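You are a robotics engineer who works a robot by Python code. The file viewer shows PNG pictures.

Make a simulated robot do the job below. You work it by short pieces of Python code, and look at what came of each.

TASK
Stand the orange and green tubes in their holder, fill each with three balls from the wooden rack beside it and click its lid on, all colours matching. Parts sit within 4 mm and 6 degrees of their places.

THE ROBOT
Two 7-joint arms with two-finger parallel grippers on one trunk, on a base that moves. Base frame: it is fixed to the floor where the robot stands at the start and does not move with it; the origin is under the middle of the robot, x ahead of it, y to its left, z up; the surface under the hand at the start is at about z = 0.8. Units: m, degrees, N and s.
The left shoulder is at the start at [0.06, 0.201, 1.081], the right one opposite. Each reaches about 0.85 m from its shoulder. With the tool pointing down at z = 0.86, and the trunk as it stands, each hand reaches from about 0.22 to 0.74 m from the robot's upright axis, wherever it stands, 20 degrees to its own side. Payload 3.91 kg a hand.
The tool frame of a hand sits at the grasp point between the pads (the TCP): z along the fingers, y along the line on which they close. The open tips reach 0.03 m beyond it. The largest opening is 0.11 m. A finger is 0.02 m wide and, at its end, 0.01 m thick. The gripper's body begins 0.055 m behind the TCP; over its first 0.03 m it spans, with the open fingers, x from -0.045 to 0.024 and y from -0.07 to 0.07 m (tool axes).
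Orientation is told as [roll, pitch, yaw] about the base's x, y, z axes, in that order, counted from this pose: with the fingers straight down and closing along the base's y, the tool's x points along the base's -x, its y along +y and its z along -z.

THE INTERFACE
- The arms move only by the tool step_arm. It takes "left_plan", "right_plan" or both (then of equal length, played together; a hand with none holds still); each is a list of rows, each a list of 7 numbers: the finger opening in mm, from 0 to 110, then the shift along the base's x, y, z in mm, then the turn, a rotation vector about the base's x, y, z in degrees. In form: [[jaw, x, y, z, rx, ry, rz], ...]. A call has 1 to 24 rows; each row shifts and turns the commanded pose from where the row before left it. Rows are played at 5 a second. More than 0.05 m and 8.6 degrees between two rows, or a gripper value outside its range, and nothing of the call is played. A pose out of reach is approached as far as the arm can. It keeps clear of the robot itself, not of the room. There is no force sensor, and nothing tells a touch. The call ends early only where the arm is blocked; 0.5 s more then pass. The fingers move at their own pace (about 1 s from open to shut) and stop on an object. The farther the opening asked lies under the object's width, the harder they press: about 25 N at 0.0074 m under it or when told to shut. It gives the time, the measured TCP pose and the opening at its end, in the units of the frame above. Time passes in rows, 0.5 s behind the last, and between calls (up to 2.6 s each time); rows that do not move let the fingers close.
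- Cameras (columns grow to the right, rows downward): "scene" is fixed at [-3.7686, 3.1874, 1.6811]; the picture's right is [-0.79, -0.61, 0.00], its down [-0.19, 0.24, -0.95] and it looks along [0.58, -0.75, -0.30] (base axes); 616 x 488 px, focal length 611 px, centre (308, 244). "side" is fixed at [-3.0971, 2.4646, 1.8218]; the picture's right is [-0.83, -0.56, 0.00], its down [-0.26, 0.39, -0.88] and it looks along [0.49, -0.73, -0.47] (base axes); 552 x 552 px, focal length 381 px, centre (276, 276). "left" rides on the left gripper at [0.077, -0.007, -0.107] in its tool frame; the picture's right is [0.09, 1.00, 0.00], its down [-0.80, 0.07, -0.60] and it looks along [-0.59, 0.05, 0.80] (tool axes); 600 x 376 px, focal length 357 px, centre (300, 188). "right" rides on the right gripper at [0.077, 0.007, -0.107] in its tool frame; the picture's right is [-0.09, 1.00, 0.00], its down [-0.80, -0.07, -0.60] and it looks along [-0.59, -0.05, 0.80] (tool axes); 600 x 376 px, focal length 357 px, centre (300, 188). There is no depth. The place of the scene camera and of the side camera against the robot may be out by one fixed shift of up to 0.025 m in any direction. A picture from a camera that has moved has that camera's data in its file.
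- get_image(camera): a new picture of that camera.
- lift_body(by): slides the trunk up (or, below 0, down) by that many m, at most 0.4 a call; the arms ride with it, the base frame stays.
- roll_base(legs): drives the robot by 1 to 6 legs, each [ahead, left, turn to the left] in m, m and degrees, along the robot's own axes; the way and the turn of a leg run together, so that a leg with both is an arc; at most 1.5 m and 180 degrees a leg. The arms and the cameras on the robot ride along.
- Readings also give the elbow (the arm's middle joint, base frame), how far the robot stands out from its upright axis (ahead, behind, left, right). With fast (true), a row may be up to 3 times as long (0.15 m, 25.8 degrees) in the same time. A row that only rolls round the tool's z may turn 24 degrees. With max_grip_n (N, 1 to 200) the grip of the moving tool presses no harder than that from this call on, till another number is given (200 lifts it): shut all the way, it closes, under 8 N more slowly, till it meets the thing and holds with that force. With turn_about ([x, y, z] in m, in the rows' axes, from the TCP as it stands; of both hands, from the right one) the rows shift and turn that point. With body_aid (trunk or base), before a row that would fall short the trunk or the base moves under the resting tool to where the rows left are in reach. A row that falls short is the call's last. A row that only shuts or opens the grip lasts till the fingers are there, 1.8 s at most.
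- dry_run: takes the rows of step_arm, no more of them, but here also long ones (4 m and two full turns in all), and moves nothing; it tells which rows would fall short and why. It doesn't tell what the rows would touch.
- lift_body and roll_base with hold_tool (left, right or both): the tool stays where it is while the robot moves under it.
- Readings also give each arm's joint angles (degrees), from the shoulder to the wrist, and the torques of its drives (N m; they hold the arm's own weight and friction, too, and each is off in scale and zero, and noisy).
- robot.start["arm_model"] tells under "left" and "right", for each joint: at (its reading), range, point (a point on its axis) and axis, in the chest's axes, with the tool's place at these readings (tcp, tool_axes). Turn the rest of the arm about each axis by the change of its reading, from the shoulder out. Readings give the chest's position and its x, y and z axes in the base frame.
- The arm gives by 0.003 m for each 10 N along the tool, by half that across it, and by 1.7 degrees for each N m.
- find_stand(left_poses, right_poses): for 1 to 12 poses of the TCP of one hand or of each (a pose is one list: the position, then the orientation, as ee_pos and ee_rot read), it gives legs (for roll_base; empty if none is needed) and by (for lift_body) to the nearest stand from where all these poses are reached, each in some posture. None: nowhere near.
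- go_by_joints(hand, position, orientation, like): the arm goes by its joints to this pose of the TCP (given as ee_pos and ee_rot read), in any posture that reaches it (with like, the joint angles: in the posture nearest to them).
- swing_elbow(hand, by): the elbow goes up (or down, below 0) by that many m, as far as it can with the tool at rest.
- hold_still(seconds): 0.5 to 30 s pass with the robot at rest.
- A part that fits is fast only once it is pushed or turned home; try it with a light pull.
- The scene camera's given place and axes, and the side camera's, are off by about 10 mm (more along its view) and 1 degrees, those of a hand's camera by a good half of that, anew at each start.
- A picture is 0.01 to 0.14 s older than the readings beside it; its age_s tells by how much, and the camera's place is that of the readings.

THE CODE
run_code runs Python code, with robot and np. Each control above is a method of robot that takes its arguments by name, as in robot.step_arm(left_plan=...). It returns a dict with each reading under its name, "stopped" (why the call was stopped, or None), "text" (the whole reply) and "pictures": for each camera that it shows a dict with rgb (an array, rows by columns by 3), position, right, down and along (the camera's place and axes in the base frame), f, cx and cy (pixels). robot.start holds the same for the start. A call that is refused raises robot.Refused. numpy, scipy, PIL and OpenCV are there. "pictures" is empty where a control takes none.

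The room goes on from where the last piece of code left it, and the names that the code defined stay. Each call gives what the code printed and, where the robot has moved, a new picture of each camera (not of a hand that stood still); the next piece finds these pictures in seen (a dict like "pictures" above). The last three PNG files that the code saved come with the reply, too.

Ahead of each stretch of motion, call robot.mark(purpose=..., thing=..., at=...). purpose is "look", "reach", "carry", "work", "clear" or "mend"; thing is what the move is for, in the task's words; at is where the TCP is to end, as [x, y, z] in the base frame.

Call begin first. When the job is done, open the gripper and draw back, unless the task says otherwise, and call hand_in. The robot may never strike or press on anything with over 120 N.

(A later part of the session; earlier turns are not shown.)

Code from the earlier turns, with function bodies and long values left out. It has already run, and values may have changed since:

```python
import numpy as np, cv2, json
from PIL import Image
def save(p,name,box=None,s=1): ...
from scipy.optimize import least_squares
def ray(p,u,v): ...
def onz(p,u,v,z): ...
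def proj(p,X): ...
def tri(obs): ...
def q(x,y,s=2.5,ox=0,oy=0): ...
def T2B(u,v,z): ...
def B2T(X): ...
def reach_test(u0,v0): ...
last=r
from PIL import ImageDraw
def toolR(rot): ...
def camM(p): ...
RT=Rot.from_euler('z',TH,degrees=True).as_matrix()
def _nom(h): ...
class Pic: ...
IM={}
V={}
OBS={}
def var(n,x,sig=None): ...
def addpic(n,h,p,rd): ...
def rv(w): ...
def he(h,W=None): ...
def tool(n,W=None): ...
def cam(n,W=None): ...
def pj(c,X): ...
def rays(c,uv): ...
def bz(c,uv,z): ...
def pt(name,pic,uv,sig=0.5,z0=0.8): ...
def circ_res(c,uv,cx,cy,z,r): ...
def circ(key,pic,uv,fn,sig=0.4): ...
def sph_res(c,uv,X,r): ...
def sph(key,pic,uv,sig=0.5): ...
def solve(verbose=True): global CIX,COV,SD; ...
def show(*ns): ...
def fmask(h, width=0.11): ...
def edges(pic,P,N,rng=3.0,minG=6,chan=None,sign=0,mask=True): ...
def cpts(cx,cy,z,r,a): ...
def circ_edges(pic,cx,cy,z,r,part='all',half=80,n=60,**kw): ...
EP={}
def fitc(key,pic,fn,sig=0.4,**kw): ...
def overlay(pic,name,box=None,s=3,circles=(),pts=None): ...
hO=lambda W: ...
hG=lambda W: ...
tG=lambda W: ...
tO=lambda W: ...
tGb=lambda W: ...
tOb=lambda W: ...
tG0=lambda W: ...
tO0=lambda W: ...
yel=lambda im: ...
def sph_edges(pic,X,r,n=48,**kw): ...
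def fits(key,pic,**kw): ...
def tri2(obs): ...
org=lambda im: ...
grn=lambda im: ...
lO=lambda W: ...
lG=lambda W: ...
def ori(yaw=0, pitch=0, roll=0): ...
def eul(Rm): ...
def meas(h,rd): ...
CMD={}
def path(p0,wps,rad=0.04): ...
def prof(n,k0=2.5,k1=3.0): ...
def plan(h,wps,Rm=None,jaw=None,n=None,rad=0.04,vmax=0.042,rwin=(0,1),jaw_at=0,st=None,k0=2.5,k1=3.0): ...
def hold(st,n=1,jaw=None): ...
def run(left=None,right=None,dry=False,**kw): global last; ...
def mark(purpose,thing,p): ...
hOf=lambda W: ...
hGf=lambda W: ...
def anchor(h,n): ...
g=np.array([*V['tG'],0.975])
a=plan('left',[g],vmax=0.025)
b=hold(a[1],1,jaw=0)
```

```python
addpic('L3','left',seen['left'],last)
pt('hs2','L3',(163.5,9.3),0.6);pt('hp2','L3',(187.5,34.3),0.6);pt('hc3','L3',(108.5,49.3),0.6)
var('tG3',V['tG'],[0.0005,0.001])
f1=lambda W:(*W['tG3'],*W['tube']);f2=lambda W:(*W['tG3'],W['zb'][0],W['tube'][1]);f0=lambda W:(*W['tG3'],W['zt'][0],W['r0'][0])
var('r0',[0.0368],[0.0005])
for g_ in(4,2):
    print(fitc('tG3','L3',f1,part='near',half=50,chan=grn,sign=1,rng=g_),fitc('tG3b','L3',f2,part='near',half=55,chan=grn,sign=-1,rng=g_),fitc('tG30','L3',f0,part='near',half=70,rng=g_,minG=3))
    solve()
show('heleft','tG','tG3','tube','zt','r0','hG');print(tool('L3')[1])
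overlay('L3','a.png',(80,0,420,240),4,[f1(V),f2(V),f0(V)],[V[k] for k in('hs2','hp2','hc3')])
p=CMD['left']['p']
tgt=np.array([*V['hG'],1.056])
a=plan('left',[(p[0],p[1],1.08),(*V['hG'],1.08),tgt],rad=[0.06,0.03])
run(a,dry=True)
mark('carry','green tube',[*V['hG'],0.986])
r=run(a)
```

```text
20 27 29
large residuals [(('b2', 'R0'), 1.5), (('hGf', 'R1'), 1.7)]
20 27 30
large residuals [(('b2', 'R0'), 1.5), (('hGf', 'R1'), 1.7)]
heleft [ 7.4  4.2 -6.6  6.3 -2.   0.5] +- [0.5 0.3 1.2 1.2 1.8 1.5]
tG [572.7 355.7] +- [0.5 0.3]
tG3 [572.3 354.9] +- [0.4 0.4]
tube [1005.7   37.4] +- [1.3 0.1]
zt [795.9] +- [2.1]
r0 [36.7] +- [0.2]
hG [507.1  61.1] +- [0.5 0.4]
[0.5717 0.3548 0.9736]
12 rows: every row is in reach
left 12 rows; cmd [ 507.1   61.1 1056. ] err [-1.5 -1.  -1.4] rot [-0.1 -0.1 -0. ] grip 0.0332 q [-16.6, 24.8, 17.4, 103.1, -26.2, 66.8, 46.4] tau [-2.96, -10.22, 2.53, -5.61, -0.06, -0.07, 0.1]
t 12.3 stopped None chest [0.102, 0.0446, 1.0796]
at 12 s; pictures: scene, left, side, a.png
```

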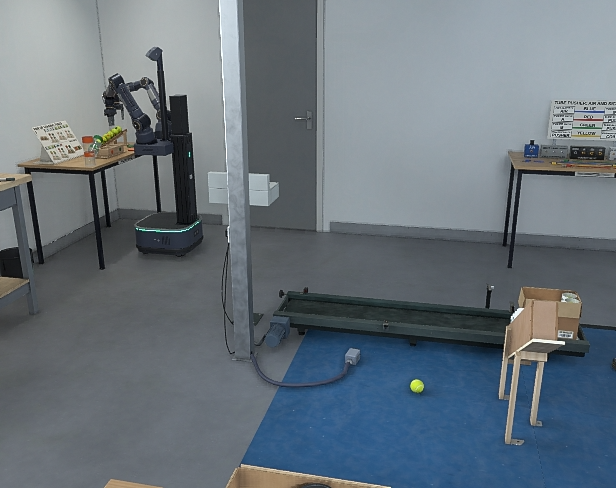

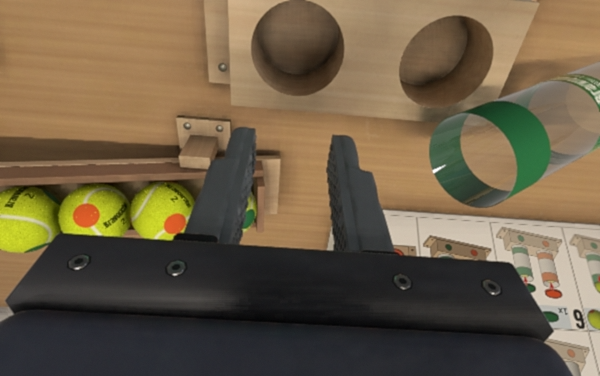

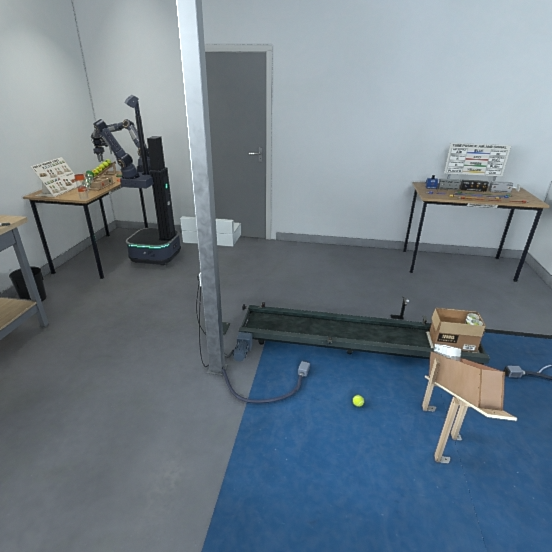

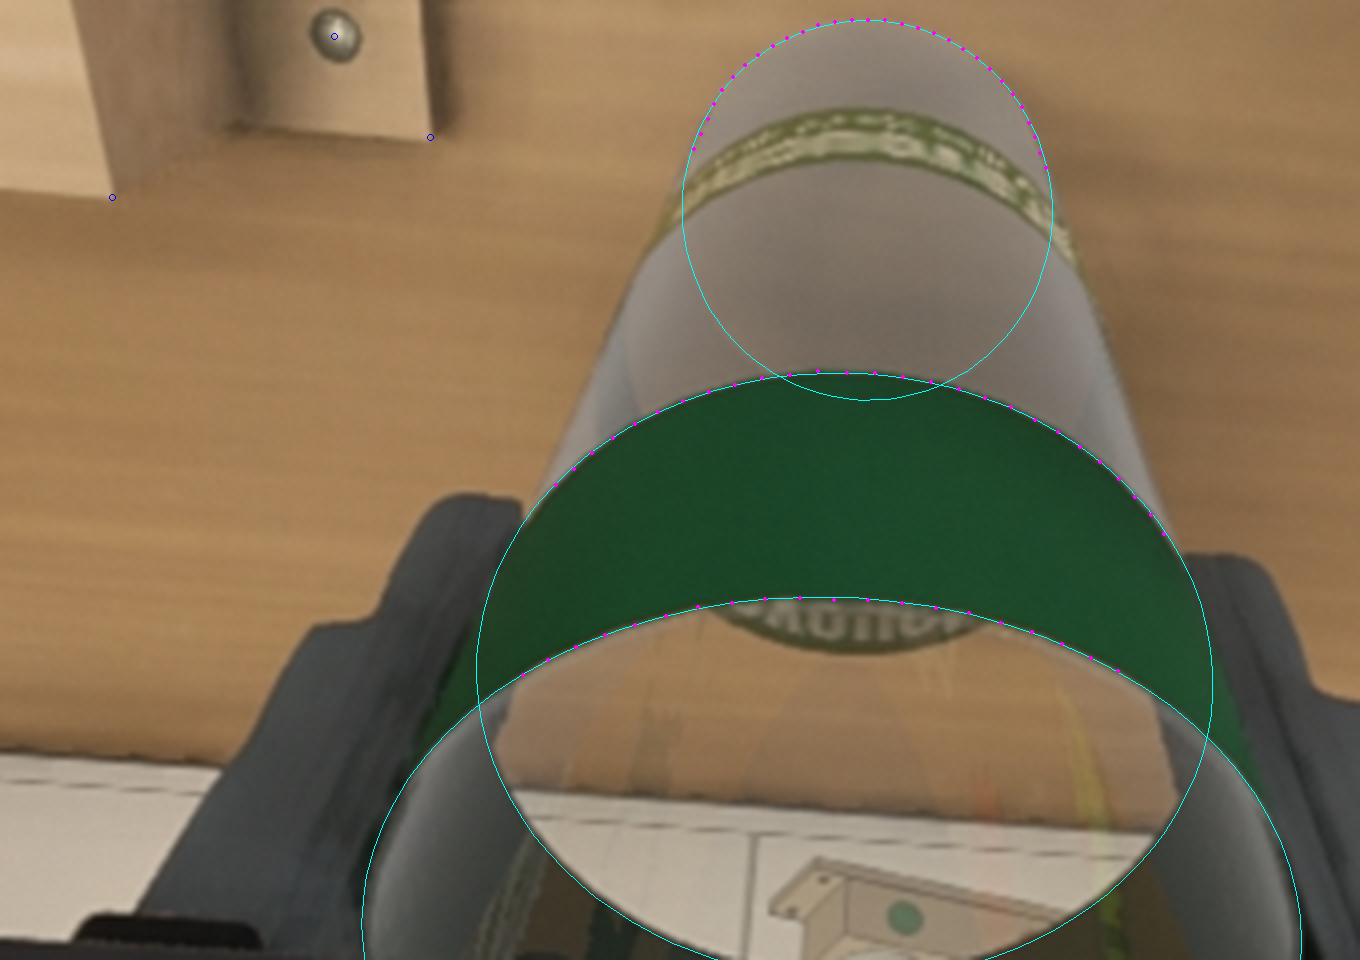

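```python
print(last['text'])
Lx=seen['left']
save(seen['scene'],'a.png',(20,90,150,180),9)
r=robot.get_image(camera='left');print(r['text']);L4=r['pictures']['left'];r4=r
save(L4,'b.png',None,2.5)
r=robot.get_image(camera='side');save(r['pictures']['side'],'c.png',(25,130,135,210),10)
```

```text
time_s: 12.3
left_ee_pos: [0.4356, 0.2635, 1.0546]
left_ee_rot: [-0.1, -0.1, 24.4]
left_grip_width: 0.0332
left_joint angles: [-16.6, 24.8, 17.4, 103.1, -26.2, 66.8, 46.4]
left_joint torques: [-2.96, -10.22, 2.53, -5.61, -0.06, -0.07, 0.1]
left_elbow: [0.165, 0.3676, 1.3849]
right_ee_pos: [0.753, -0.0197, 1.0514]
right_ee_rot: [0.2, -0.2, 114.4]
right_grip_width: 0.0898
right_joint angles: [9.1, 36.8, 4.0, 64.3, -22.7, 77.9, -91.1]
right_joint torques: [-5.71, -15.15, 1.11, -6.82, 0.01, 0.2, 0.06]
right_elbow: [0.4701, -0.144, 1.3256]
left joints allow a turn about the tool's z of: [250.0, -210.0]
trunk travel left (down, up): [-0.525, 0.065]
robot x, y, heading: [0.1003, 0.0475, 24.4]
stands out: [0.627, 0.287, 0.34, 0.434]
chest position: [0.102, 0.0446, 1.0796]
chest axes: [[0.9095, 0.4156, -0.0022], [-0.4156, 0.9095, 0.0006], [0.0022, 0.0004, 1.0]]
taken
at 13 s; pictures: a.png, b.png, c.png
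```

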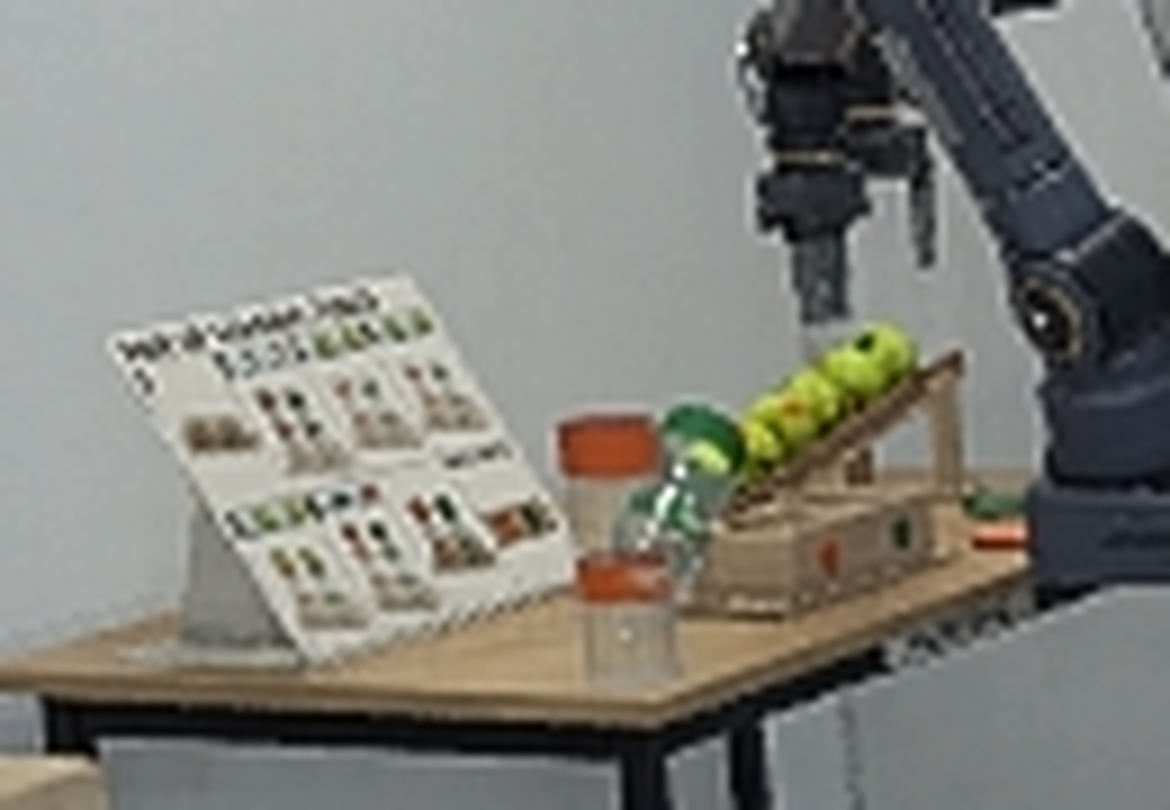

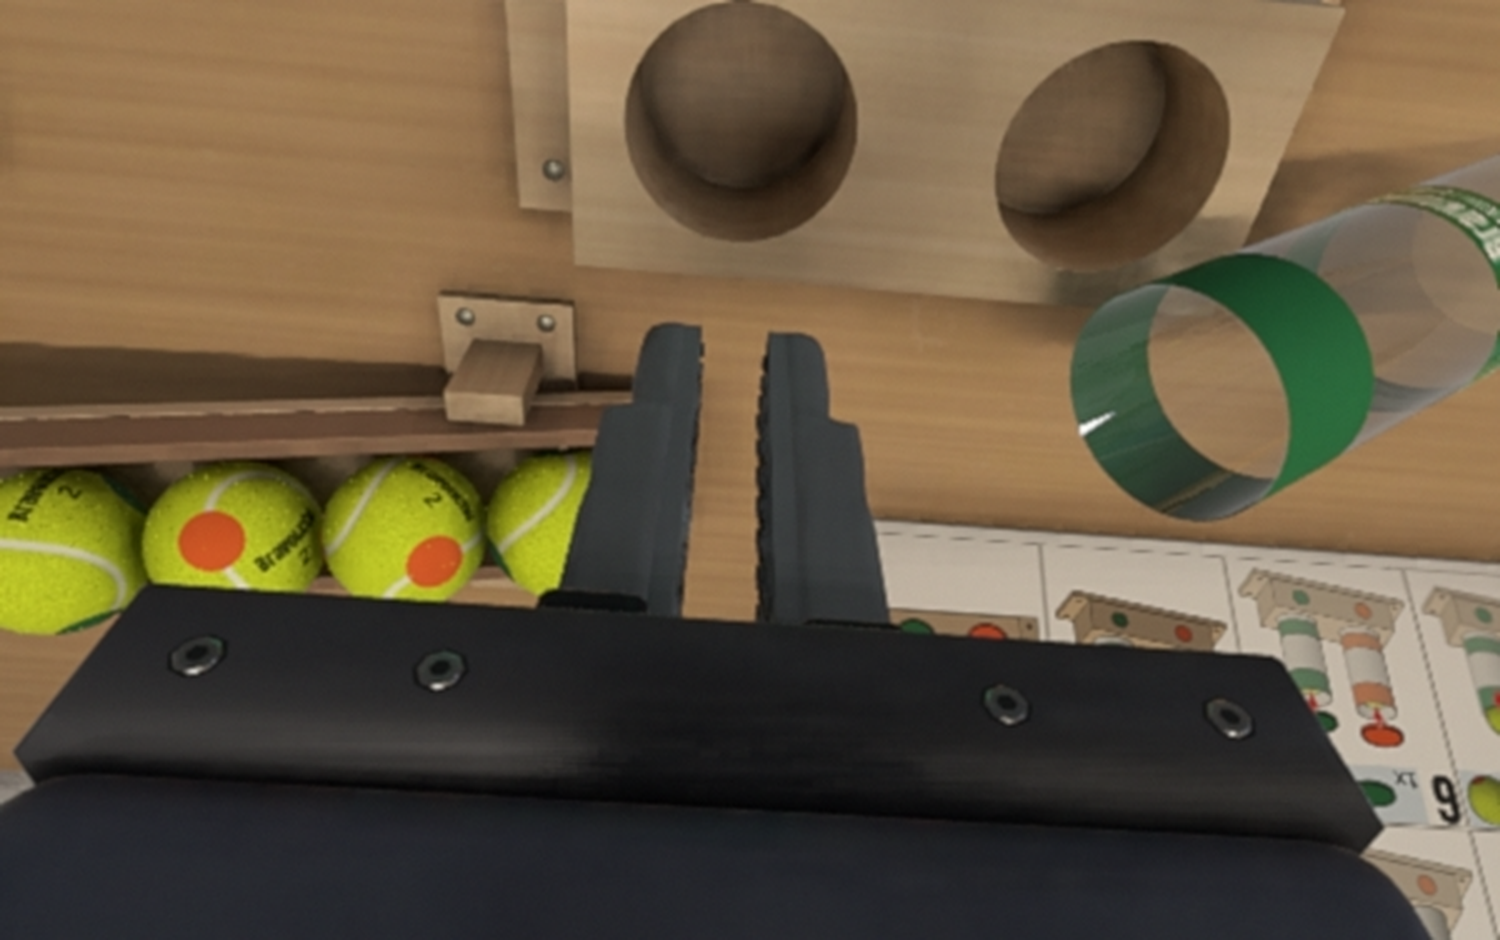

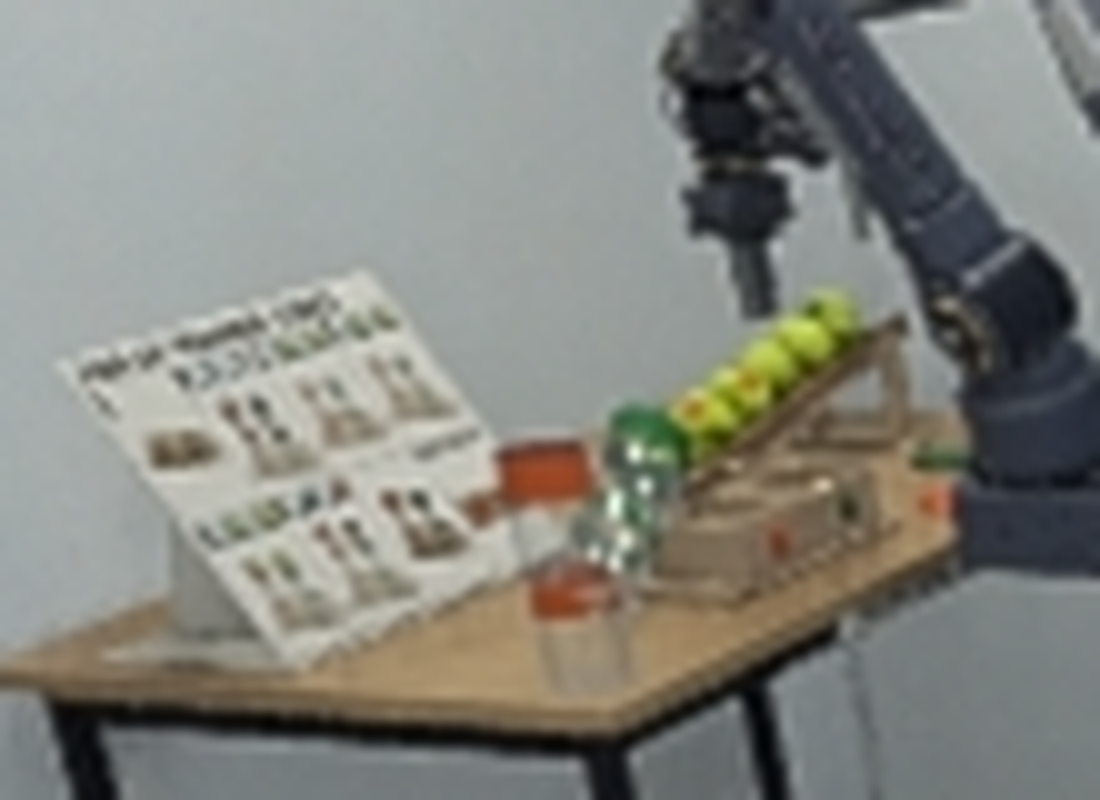

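```python
print(r4.keys())
r=robot.get_image(camera='left');L4b=r['pictures']['left'];print(r['text'],{k:v for k,v in r.items() if k not in('pictures','text')})
print(np.abs(L4b['rgb'][60:220,420:].astype(float)-Lx['rgb'][60:220,420:]).mean())
addpic('L4','left',L4b,last)
for n,a in dict(hs4=(553,169),hp4=(520,207),hc4=(576,264),rs1=(465,316),rs2=(546,323),hc2=(1343,8)).items(): pt(n,'L4',q(*a),0.6)
for g_ in(3,2):
    print(fitc('hG','L4',hG,rng=g_),fitc('hO','L4',hO,rng=g_));solve()
show('hG','hO','hole','heleft','hc3','hc2')
def frame(ax):
    ax=ax/np.linalg.norm(ax);a=np.cross(ax,[0.01,1,0.3]) if abs(ax[0])>.9 else np.array([1.,0,0])-ax*ax[0];a/=np.linalg.norm(a);return np.stack([a,np.cross(ax,a),ax],1)
def c3(ctr,ax,r,t): 
    Fm=frame(ax);return ctr+r*(np.cos(t)[:,None]*Fm[:,0]+np.sin(t)[:,None]*Fm[:,1])
def c3res(c,uv,ctr,ax,r):
    Fm=frame(ax);return circ_res((Fm.T@c[0],Fm.T@(c[1]-ctr)),np.array(uv,float),0,0,0,r)
save(L4b,'a.png',(410,40,600,230),7)
save(L4b,'b.png',None,1)
```

```text
dict_keys(['stopped', 'text', 'taken', 'pictures'])
taken {'stopped': None, 'taken': ''}
5.007939814814815
57 58
large residuals [(('b2', 'R0'), 1.5), (('hGf', 'R1'), 1.7)]
55 58
large residuals [(('b2', 'R0'), 1.5), (('hGf', 'R1'), 1.7)]
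hG [506.9  61. ] +- [0.5 0.4]
hO [506.6 185. ] +- [0.5 0.3]
hole [866.6  38. ] +- [1.3 0.1]
heleft [ 7.4  4.2 -6.6  5.8 -1.8  0.7] +- [0.5 0.3 1.2 1.1 1.7 1.4]
hc3 [558.7 240.1 864.1] +- [0.7 0.8 2.2]
hc2 [454.9 240.7 864.9] +- [0.6 0.5 1.4]
at 13 s; pictures: a.png, b.png
```

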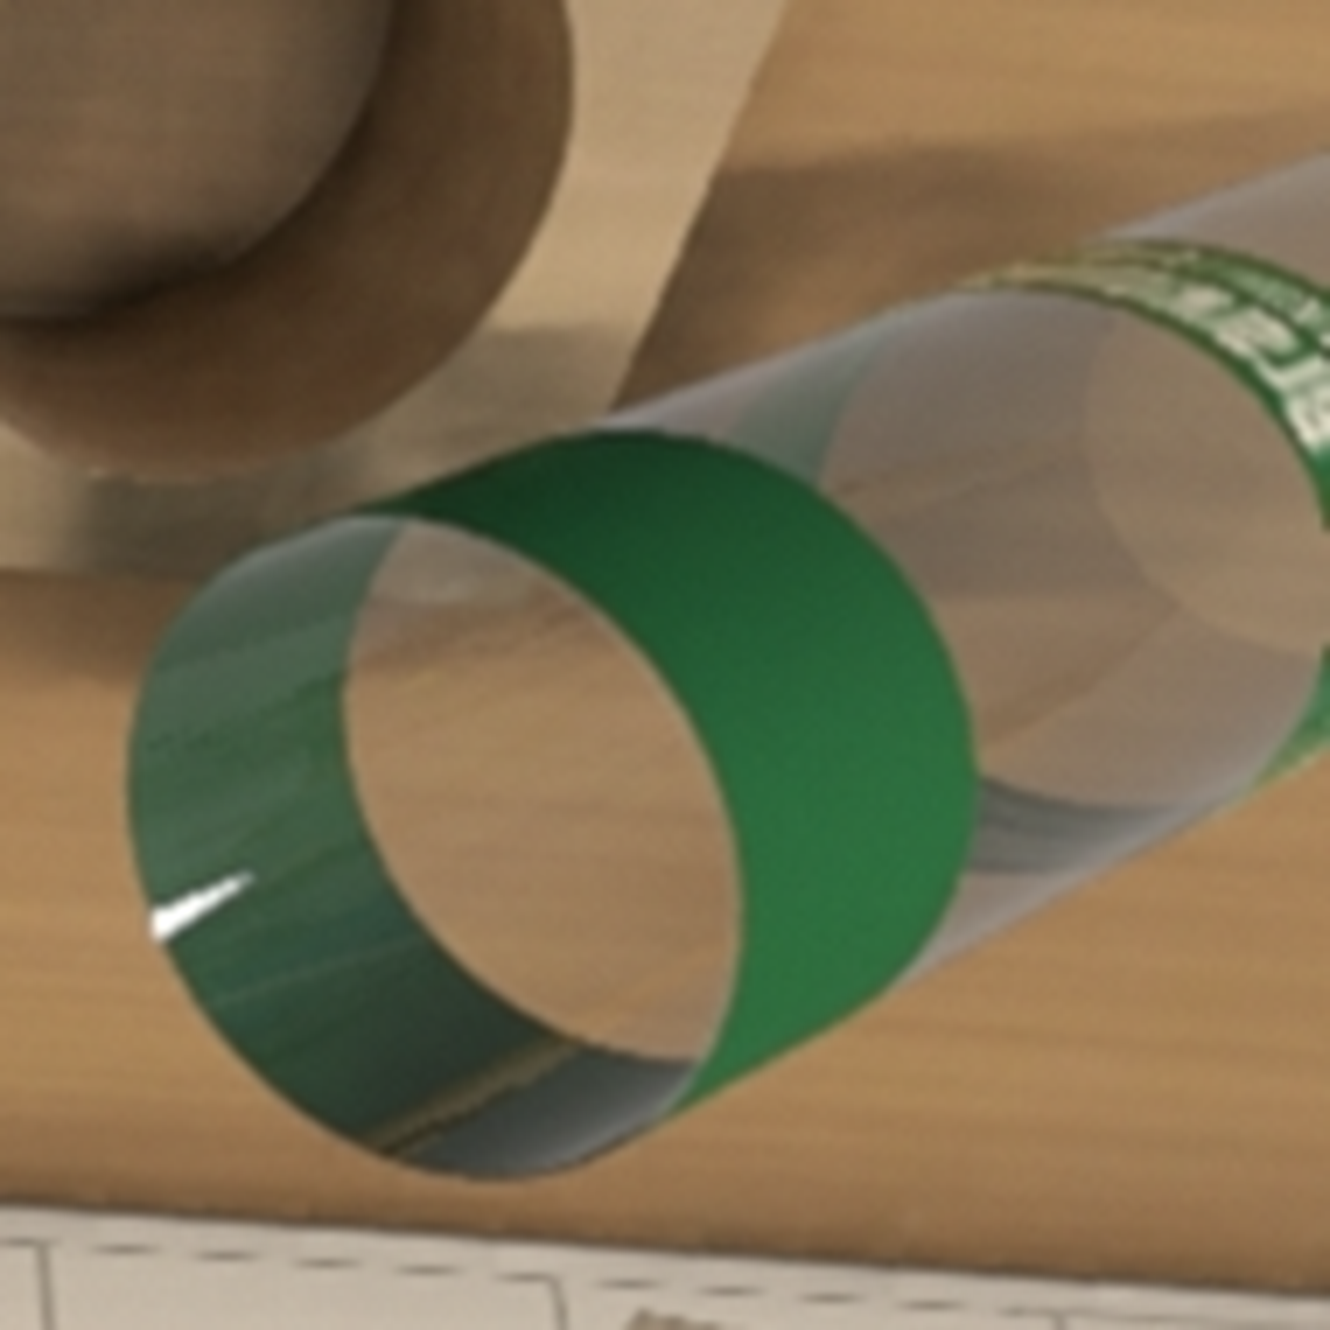

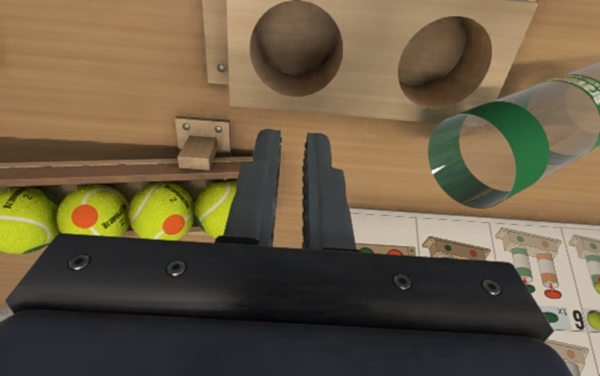

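```python
rim=[q(*a,7,410,40) for a in[(400,515),(500,541),(600,605),(690,715),(742,880),(725,1020),(600,1157),(500,1180),(400,1160),(280,1090),(180,975),(128,800),(150,665),(230,570)]]
bnd=[q(*a,7,410,40) for a in[(650,430),(760,460),(860,530),(940,645),(976,780),(960,890)]]
c=cam('L4');BL=V['tube'][0]-V['zb'][0];rT=V['tube'][1];LT=V['tube'][0]-V['zt'][0]
def axv(a): return np.array([a[0],a[1],1])/np.linalg.norm([a[0],a[1],1])
def f(x): 
    ax=axv(x[3:]);return np.r_[c3res(c,rim,x[:3],ax,rT),c3res(c,bnd,x[:3]-ax*BL,ax,rT)]
s=least_squares(f,[0.59,0.22,0.97,0,-0.8]);x=s.x;ax=axv(x[3:])
print(x,s.fun.round(2),'axis',ax,'tilt',np.degrees(np.arccos(ax[2])))
bot=x[:3]-ax*LT;print('bottom centre',bot,'lowest',bot[2]-0.037*np.sqrt(1-ax[2]**2),'LT',LT)
e=V['hc3']-x[:3];print('corner dist to axis',np.linalg.norm(e-ax*(e@ax)),'along',e@ax)
def ov3(pic,name,circs,box=(0,0,600,376),s=2.5,pts=None):
    im=Image.fromarray(IM[pic].rgb).crop(box).resize((int((box[2]-box[0])*s),int((box[3]-box[1])*s)),Image.LANCZOS);d=ImageDraw.Draw(im)
    for cc in circs:
        P=(pj(cam(pic),c3(*cc,np.linspace(0,2*np.pi,90)))-box[:2])*s;d.line([tuple(p) for p in P],fill=(0,255,255),width=1)
    im.save(name)
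ov3('L4','a.png',[(x[:3],ax,rT),(x[:3]-ax*BL,ax,rT),(bot,ax,.0367)],(410,40,600,230),7)
LEAN=(x[:3].copy(),ax.copy())
```

```text
[ 0.5564  0.1966  0.9372  0.1949 -1.6245] [-0.21 -0.11 -0.04 -0.02  0.13  0.04  0.02 -0.16  0.34  0.44 -0.24 -0.34 -0.36  0.71 -0.16 -0.09  0.19  0.5  -0.14 -0.52] axis [ 0.1016 -0.8472  0.5215] tilt 58.56661415300136
bottom centre [0.535  0.3745 0.8277] lowest 0.7961202538538876 LT 0.20997310079845333
corner dist to axis 0.040711011523533125 along -0.07471111143807546
at 13 s; pictures: a.png
```

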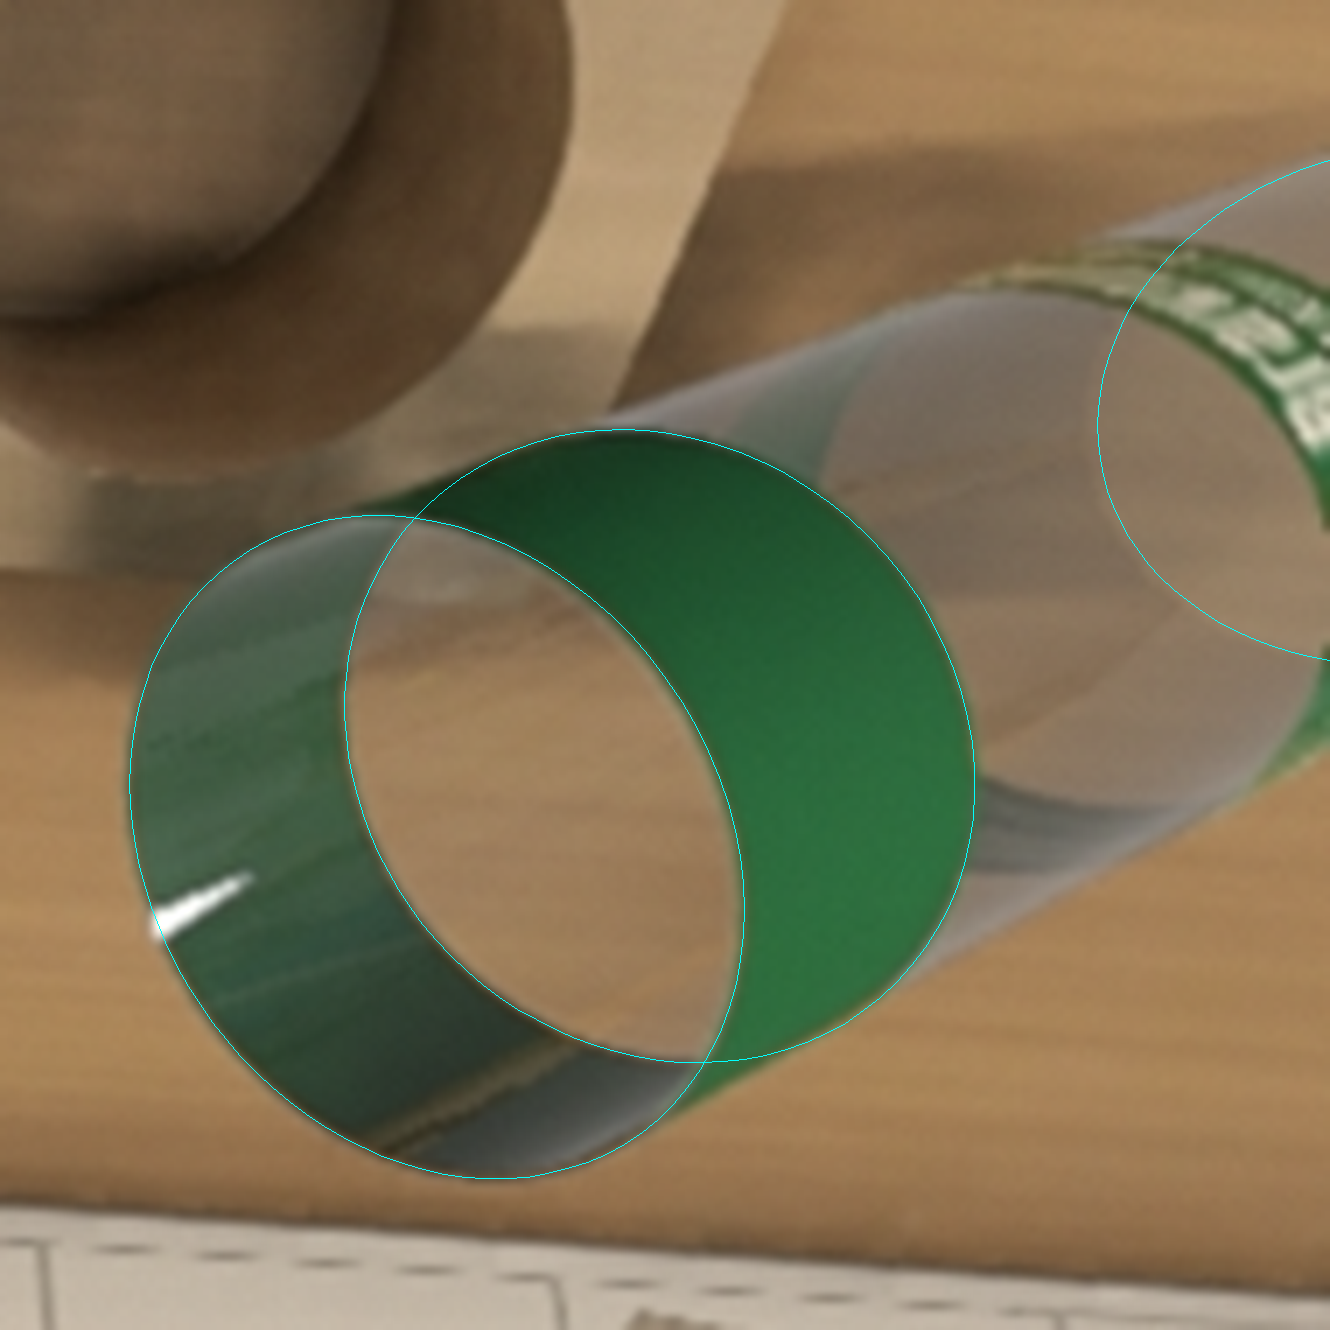

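```python
top,ax=LEAN
zt_=-ax;yt=np.cross(zt_,[0,0,1.]);yt/=np.linalg.norm(yt);xt=np.cross(yt,zt_)
Rg=np.stack([xt,yt,zt_],1);print(Rg,np.linalg.det(Rg),eul(Rg))
print(CMD['left']['p'],tool('L4')[1],RT.T@L4b['position']-RT.T@Lx['position'])
a=plan('left',[top+0.11*ax,top+0.06*ax],Rg,jaw=110,rad=0.05,rwin=(0,0.95))
b=plan('left',[top-0.03*ax],st=a[1],vmax=0.025)
run((a[0]+b[0],b[1]),dry=True)
```

```text
[[-0.0621  0.9929 -0.1016]
 [ 0.5178  0.1191  0.8472]
 [ 0.8532 -0.     -0.5215]] 0.9999999999999998 [  0.      58.5666 -83.1582]
[0.5071 0.0611 1.056 ] [0.5065 0.0611 1.0544] [0.     0.001  0.0002]
21 rows: every row is in reach
at 13 s; pictures: scene, left, side
```

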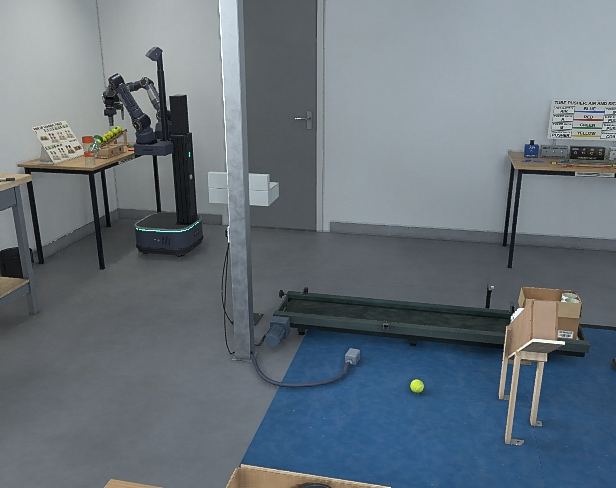

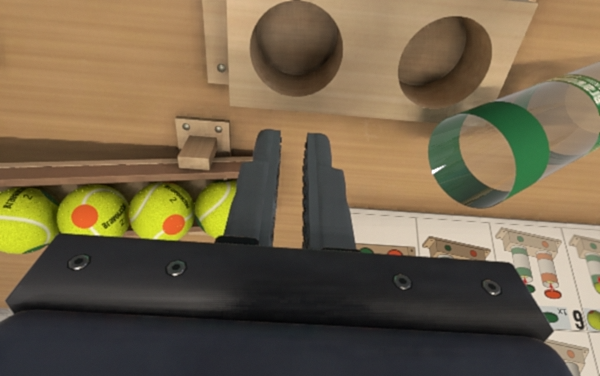

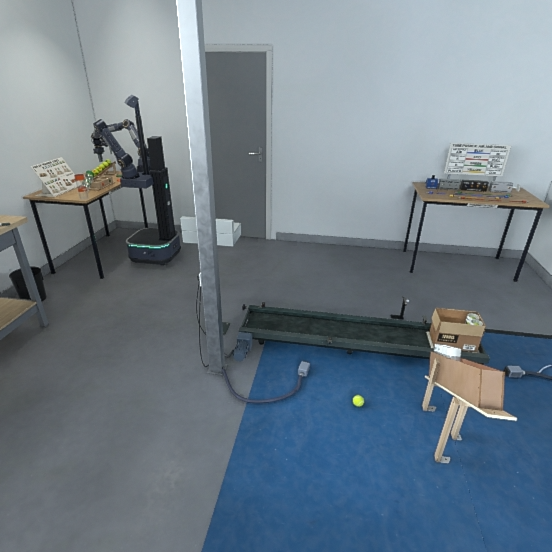

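```python
mark('mend','green tube',top-0.03*ax)
r=run(a,max_grip_n=200)
```

```text
left 15 rows; cmd [562.5 145.8 968.5] err [-1.3 -0.1 -2.2] rot [ -0.4  58.4 -83.5] grip 0.11 q [-24.1, 58.9, 5.3, 87.3, -58.3, 100.4, -23.9] tau [-5.13, -16.2, 1.97, -3.57, -0.28, 0.81, 0.13]
t 16.6 stopped None chest [0.1012, 0.0452, 1.0812]
at 17 s; pictures: scene, left, side
```

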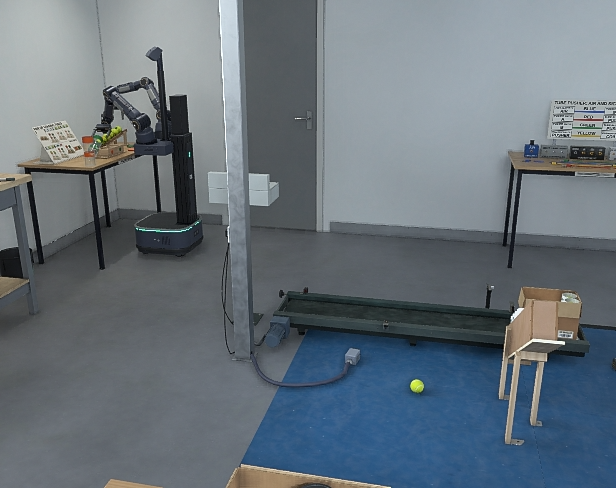

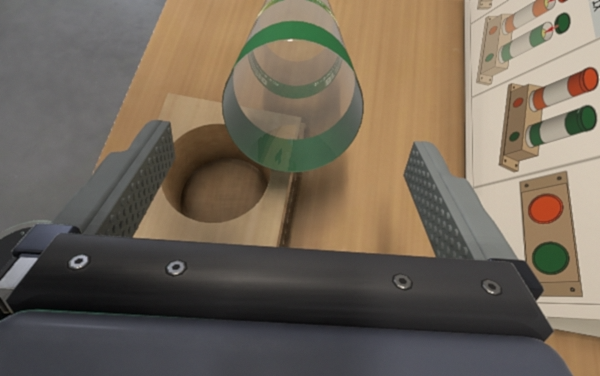

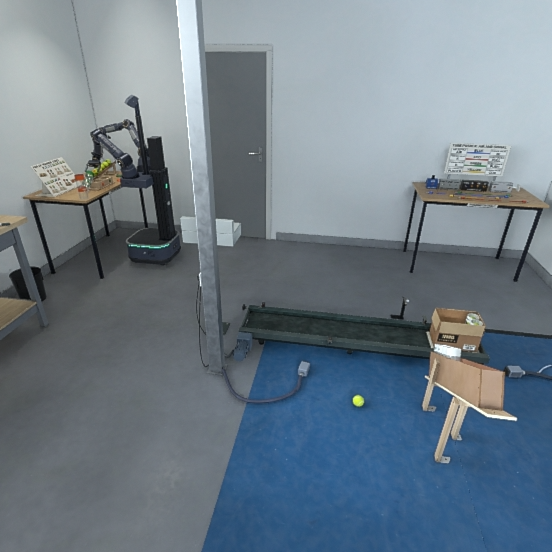

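```python
def fresh(n,h):
    p=robot.get_image(camera=h)['pictures'][h]; addpic(n,h,p,last); return p
fresh('L5','left')
def c3edges(pic,ctr,ax,r,part='all',half=80,n=60,**kw):
    c=cam(pic);Fm=frame(ax);e=Fm.T@(c[1]-ctr);a0=np.arctan2(e[1],e[0])
    a=np.linspace(0,2*np.pi,n,endpoint=False) if part=='all' else a0+(np.pi if part=='far' else 0)+np.radians(np.linspace(-half,half,n//2))
    P=pj(c,c3(ctr,ax,r,a));T=pj(c,c3(ctr,ax,r,a+.01))-P;T/=np.linalg.norm(T,axis=1,keepdims=True)
    N=np.c_[T[:,1],-T[:,0]];N*=np.sign(np.sum(N*(P-pj(c,ctr)),1))[:,None]
    return edges(pic,P,N,**kw)
def fit3(key,pic,fn,sig=0.4,**kw):
    e=c3edges(pic,*fn(V),**kw);EP[(key,pic)]=e;w=1/sig*min(1,np.sqrt(8/max(len(e),1)))
    if len(e)>3: OBS[(key,pic)]=lambda W:c3res(cam(pic,W),e,*fn(W))*w
    return len(e)
var('ln',[*top,ax[0]/ax[2],ax[1]/ax[2]])
lnT=lambda W:(W['ln'][:3],axv(W['ln'][3:]),W['tube'][1])
lnB=lambda W:(W['ln'][:3]-axv(W['ln'][3:])*(W['tube'][0]-W['zb'][0]),axv(W['ln'][3:]),W['tube'][1])
OBS['lnfloor']=lambda W:np.array([(W['ln'][2]-axv(W['ln'][3:])[2]*(W['tube'][0]-W['zt'][0])-0.0367*np.sqrt(1-axv(W['ln'][3:])[2]**2)-W['zt'][0])/0.001])
for g_ in(5,3,2):
    print(fit3('lnT','L4',lnT,rng=2),fit3('lnB','L4',lnB,part='near',half=60,chan=grn,sign=-1,rng=2),fit3('lnT','L5',lnT,rng=g_),fit3('lnB','L5',lnB,part='near',half=65,chan=grn,sign=-1,rng=g_),fitc('hO','L5',hO,part=np.linspace(160,380,40),rng=g_))
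    solve()
show('ln','heleft','hole','tube','zt','hO','hG');print(axv(V['ln'][3:]),tool('L5')[1],eul(tool('L5')[0]))
overlay('L5','a.png',(130,0,430,240),5,[hO(V)])
```

```text
Traceback (most recent call last):
  File "code22", line 20, in <module>
    print(fit3('lnT','L4',lnT,rng=2),fit3('lnB','L4',lnB,part='near',half=60,chan=grn,sign=-1,rng=2),fit3('lnT','L5',lnT,rng=g_),fit3('lnB','L5',lnB,part='near',half=65,chan=grn,sign=-1,rng=g_),fitc('hO','L5',hO,part=np.linspace(160,380,40),rng=g_))
                                                                                                                                                                                                  ~~~~^^^^^^^^^^^^^^^^^^^^^^^^^^^^^^^^^^^^^^^^^^^^^^^^^^
  File "code10", line 44, in fitc
    e=circ_edges(pic,*fn(V),**kw); EP[(key,pic)]=e
  File "code10", line 35, in circ_edges
    if part=='all': a=np.linspace(0,2*np.pi,n,endpoint=False)
       ^^^^^^^^^^^
ValueError: The truth value of an array with more than one element is ambiguous. Use a.any() or a.all()
at 17 s; pictures: none, as the robot has not moved
```

```python
for g_ in(5,3,2):
    print(fit3('lnT','L4',lnT,rng=2),fit3('lnB','L4',lnB,part='near',half=60,chan=grn,sign=-1,rng=2),fit3('lnT','L5',lnT,rng=g_),fit3('lnB','L5',lnB,part='near',half=65,chan=grn,sign=-1,rng=g_),fitc('hO','L5',hO,part=list(np.linspace(110,350,40)),rng=g_))
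    solve()
show('ln','heleft','hole','tube','zt','hO','hG');print(axv(V['ln'][3:]),tool('L5')[1],eul(tool('L5')[0]))
overlay('L5','a.png',(130,0,430,240),5,[hO(V)])
```

```text
59 30 44 30 31
large residuals [(('b2', 'R0'), 1.5), (('hGf', 'R1'), 1.7)]
59 30 60 30 29
large residuals [(('b2', 'R0'), 1.5), (('hGf', 'R1'), 1.7)]
59 30 60 30 29
large residuals [(('b2', 'R0'), 1.5), (('hGf', 'R1'), 1.7)]
ln [  555.4   196.2   939.8   207.4 -1595.4] +- [ 0.4  0.4  0.8  7.8 12.3]
heleft [ 8.   4.2 -8.6  5.9 -1.7  0.8] +- [0.5 0.3 0.7 1.1 1.5 1.4]
hole [868.3  38. ] +- [0.7 0.1]
tube [1007.7   37.3] +- [0.8 0.1]
zt [797.6] +- [1.4]
hO [505.9 185.2] +- [0.4 0.3]
hG [506.3  61.1] +- [0.4 0.4]
[ 0.1095 -0.8422  0.5279] [0.5625 0.1435 0.9675] [ -0.3332  58.3928 -83.4232]
at 17 s; pictures: a.png
```

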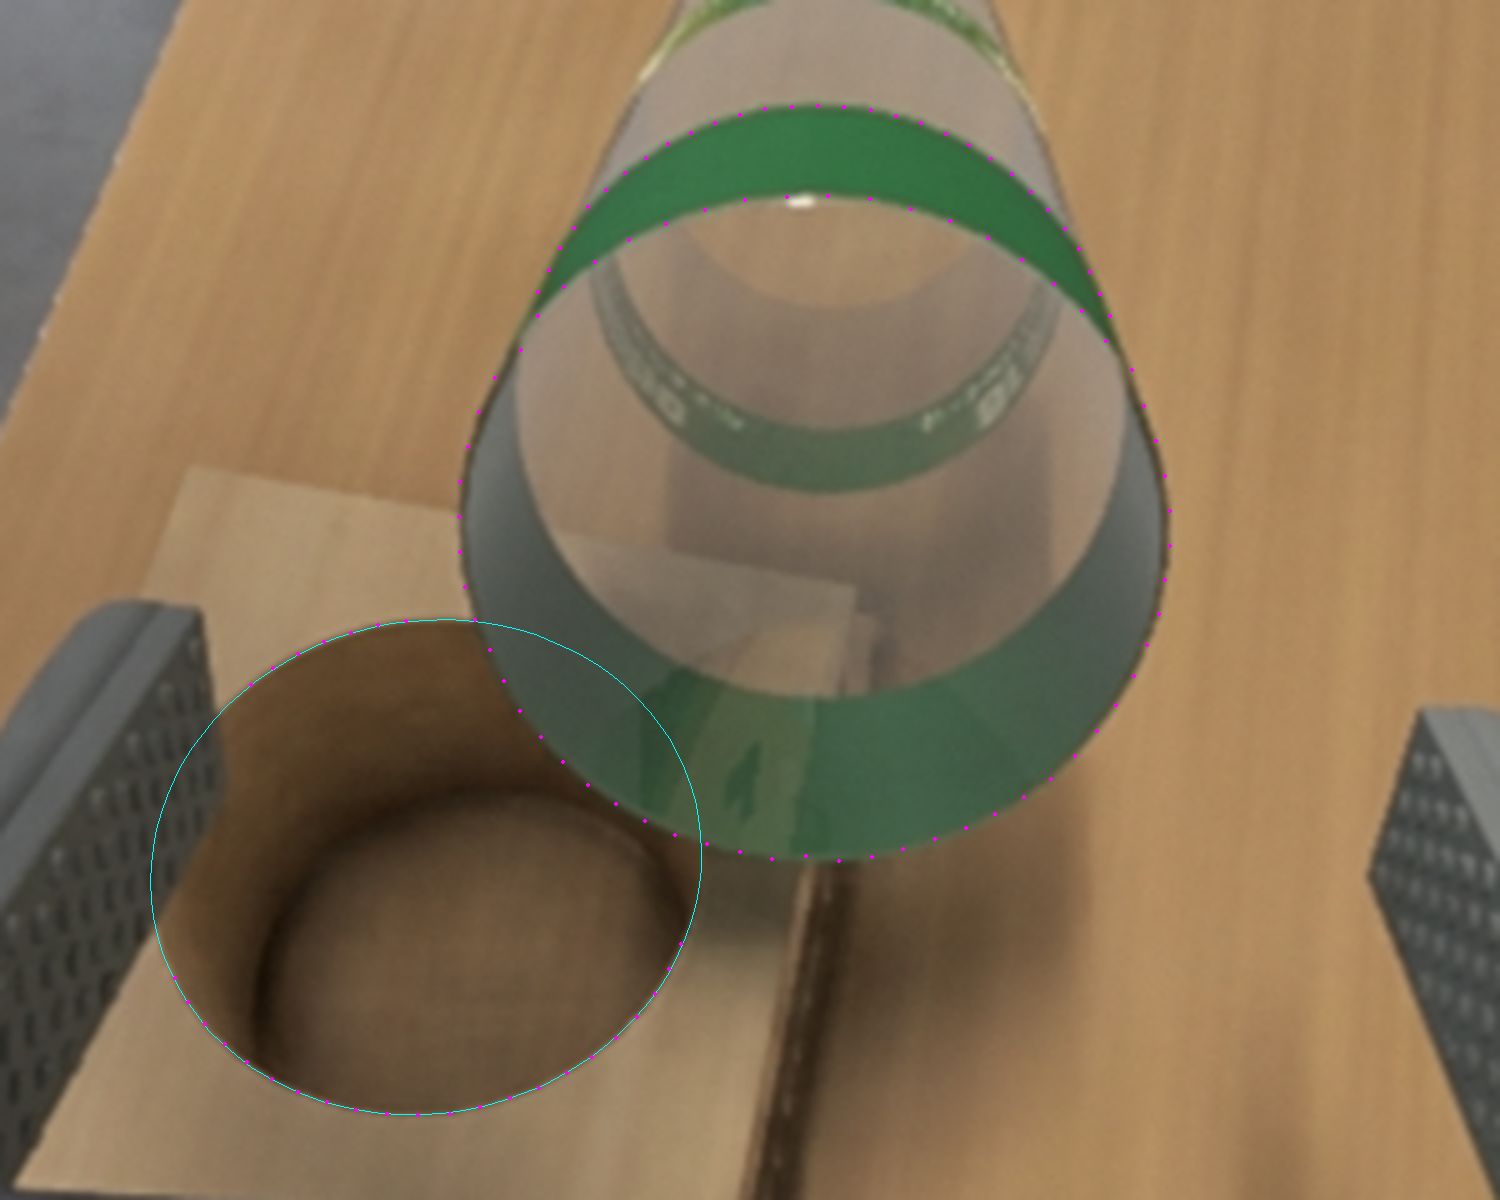

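```python
top=V['ln'][:3].copy();ax=axv(V['ln'][3:])
zt_=-ax;yt=np.cross(zt_,[0,0,1.]);yt/=np.linalg.norm(yt);xt=np.cross(yt,zt_);Rg=np.stack([xt,yt,zt_],1)
def anchor(h,n,rot=True):
    Rm,t=tool(n);CMD[h]['p']=t.copy()
    if rot: CMD[h]['R']=Rm.copy()
anchor('left','L5')
a=plan('left',[top-0.032*ax],Rg,vmax=0.025);b=hold(a[1],3,jaw=66)
r=run((a[0]+b[0],b[1]))
```

```text
left 9 rows; cmd [551.9 223.2 922.9] err [-0.9  2.2 -0.3] rot [  0.4  58.5 -82.2] grip 0.0733 q [-16.7, 57.3, 0.6, 96.9, -64.5, 89.6, -20.5] tau [-4.58, -14.14, 1.49, -2.49, -0.21, 0.44, 0.07]
t 19.6 stopped None chest [0.1011, 0.0454, 1.0812]
at 20 s; pictures: scene, left, side
```

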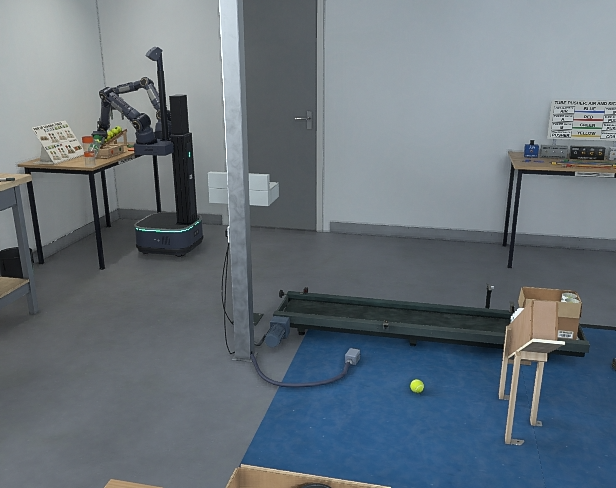

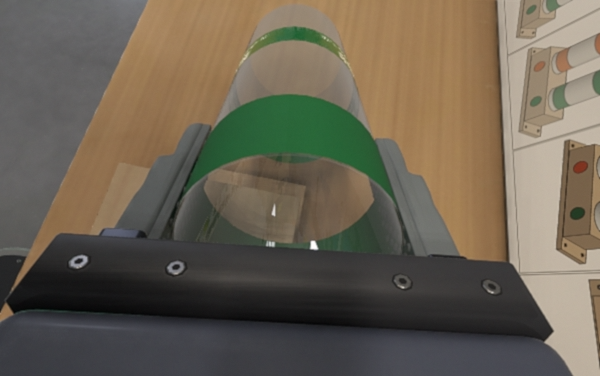

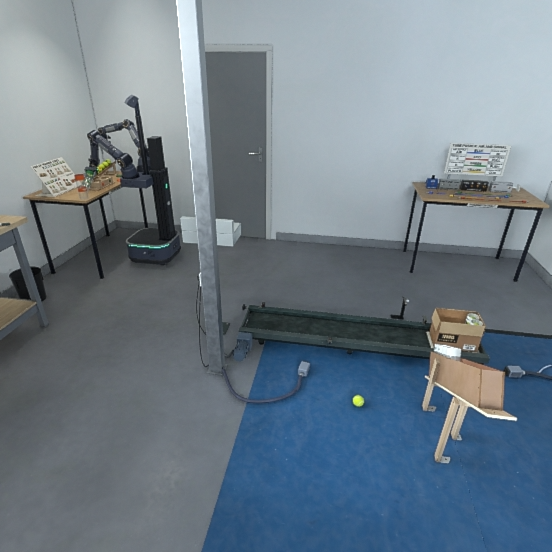

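```python
fresh('L6','left')
p=CMD['left']['p']
a=plan('left',[p+[0,0,0.05]],vmax=0.02)
r=run(a)
```

```text
left 4 rows; cmd [551.9 223.2 972.9] err [-1.2  1.  -0.1] rot [  0.4  58.4 -82.3] grip 0.0733 q [-18.6, 50.7, 1.3, 97.7, -62.7, 93.4, -25.0] tau [-4.89, -14.27, 1.54, -3.42, -0.47, 0.9, 0.08]
t 21.3 stopped None chest [0.1011, 0.0454, 1.0812]
at 21 s; pictures: scene, left, side
```

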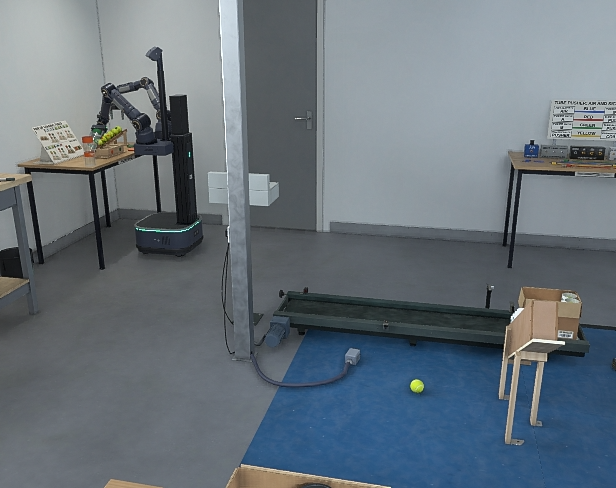

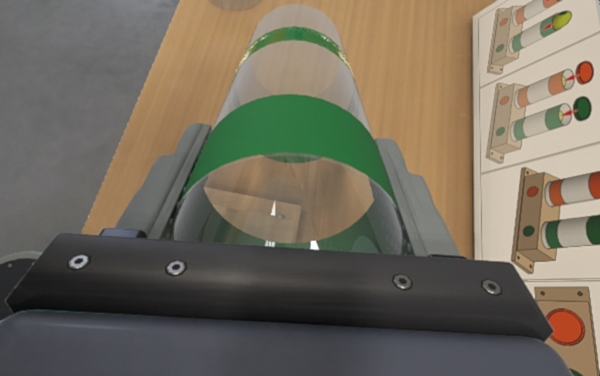

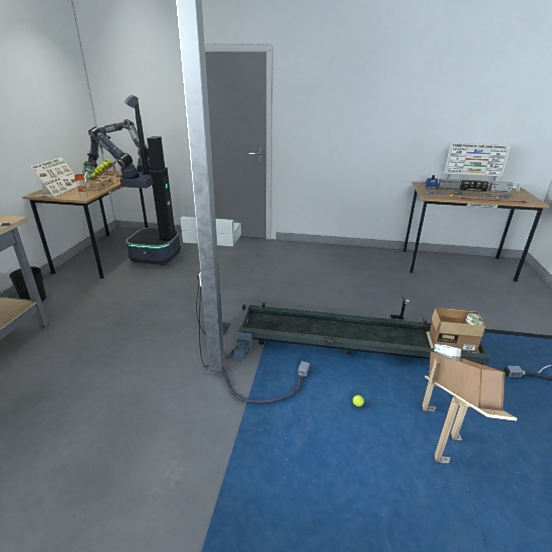

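```python
p=CMD['left']['p']
a=plan('left',[(p[0],p[1]-0.01,1.085),(*V['hG'],1.085),(*V['hG'],1.060)],ori(-82),rad=[0.07,0.03],vmax=0.032,rwin=(0.12,0.85))
def trace(h,pl):
    p=CMD[h]['p'].copy();Rm=CMD[h]['R'].copy();out=[]
    for r_ in pl[0]:
        p=p+RT.T@np.array(r_[1:4])/1000;Rm=rv(RT.T@np.radians(r_[4:7]))@Rm;out.append((p,Rm))
    return out
for p_,R_ in trace('left',a):
    b_=p_+R_[:,2]*0.178;print(np.round(p_,3),np.round(b_,3),round(b_[2]-0.037*np.sqrt(max(0,1-R_[2,2]**2)),3))
run(a,dry=True)
```

```text
[0.552 0.222 0.981] [0.532 0.372 0.887] 0.856
[0.552 0.221 1.002] [0.532 0.37  0.908] 0.877
[0.552 0.218 1.028] [0.534 0.355 0.916] 0.887
[0.55  0.209 1.052] [0.534 0.33  0.922] 0.897
[0.545 0.193 1.072] [0.532 0.294 0.926] 0.905
[0.539 0.17  1.082] [0.528 0.251 0.924] 0.907
[0.532 0.145 1.085] [0.524 0.203 0.917] 0.905
[0.524 0.12  1.085] [0.519 0.155 0.91 ] 0.903
[0.517 0.095 1.085] [0.515 0.106 0.907] 0.905
[0.509 0.072 1.081] [0.509 0.072 0.903] 0.903
[0.506 0.062 1.067] [0.506 0.062 0.889] 0.889
[0.506 0.061 1.06 ] [0.506 0.061 0.882] 0.882
12 rows: every row is in reach
at 21 s; pictures: scene, side
```

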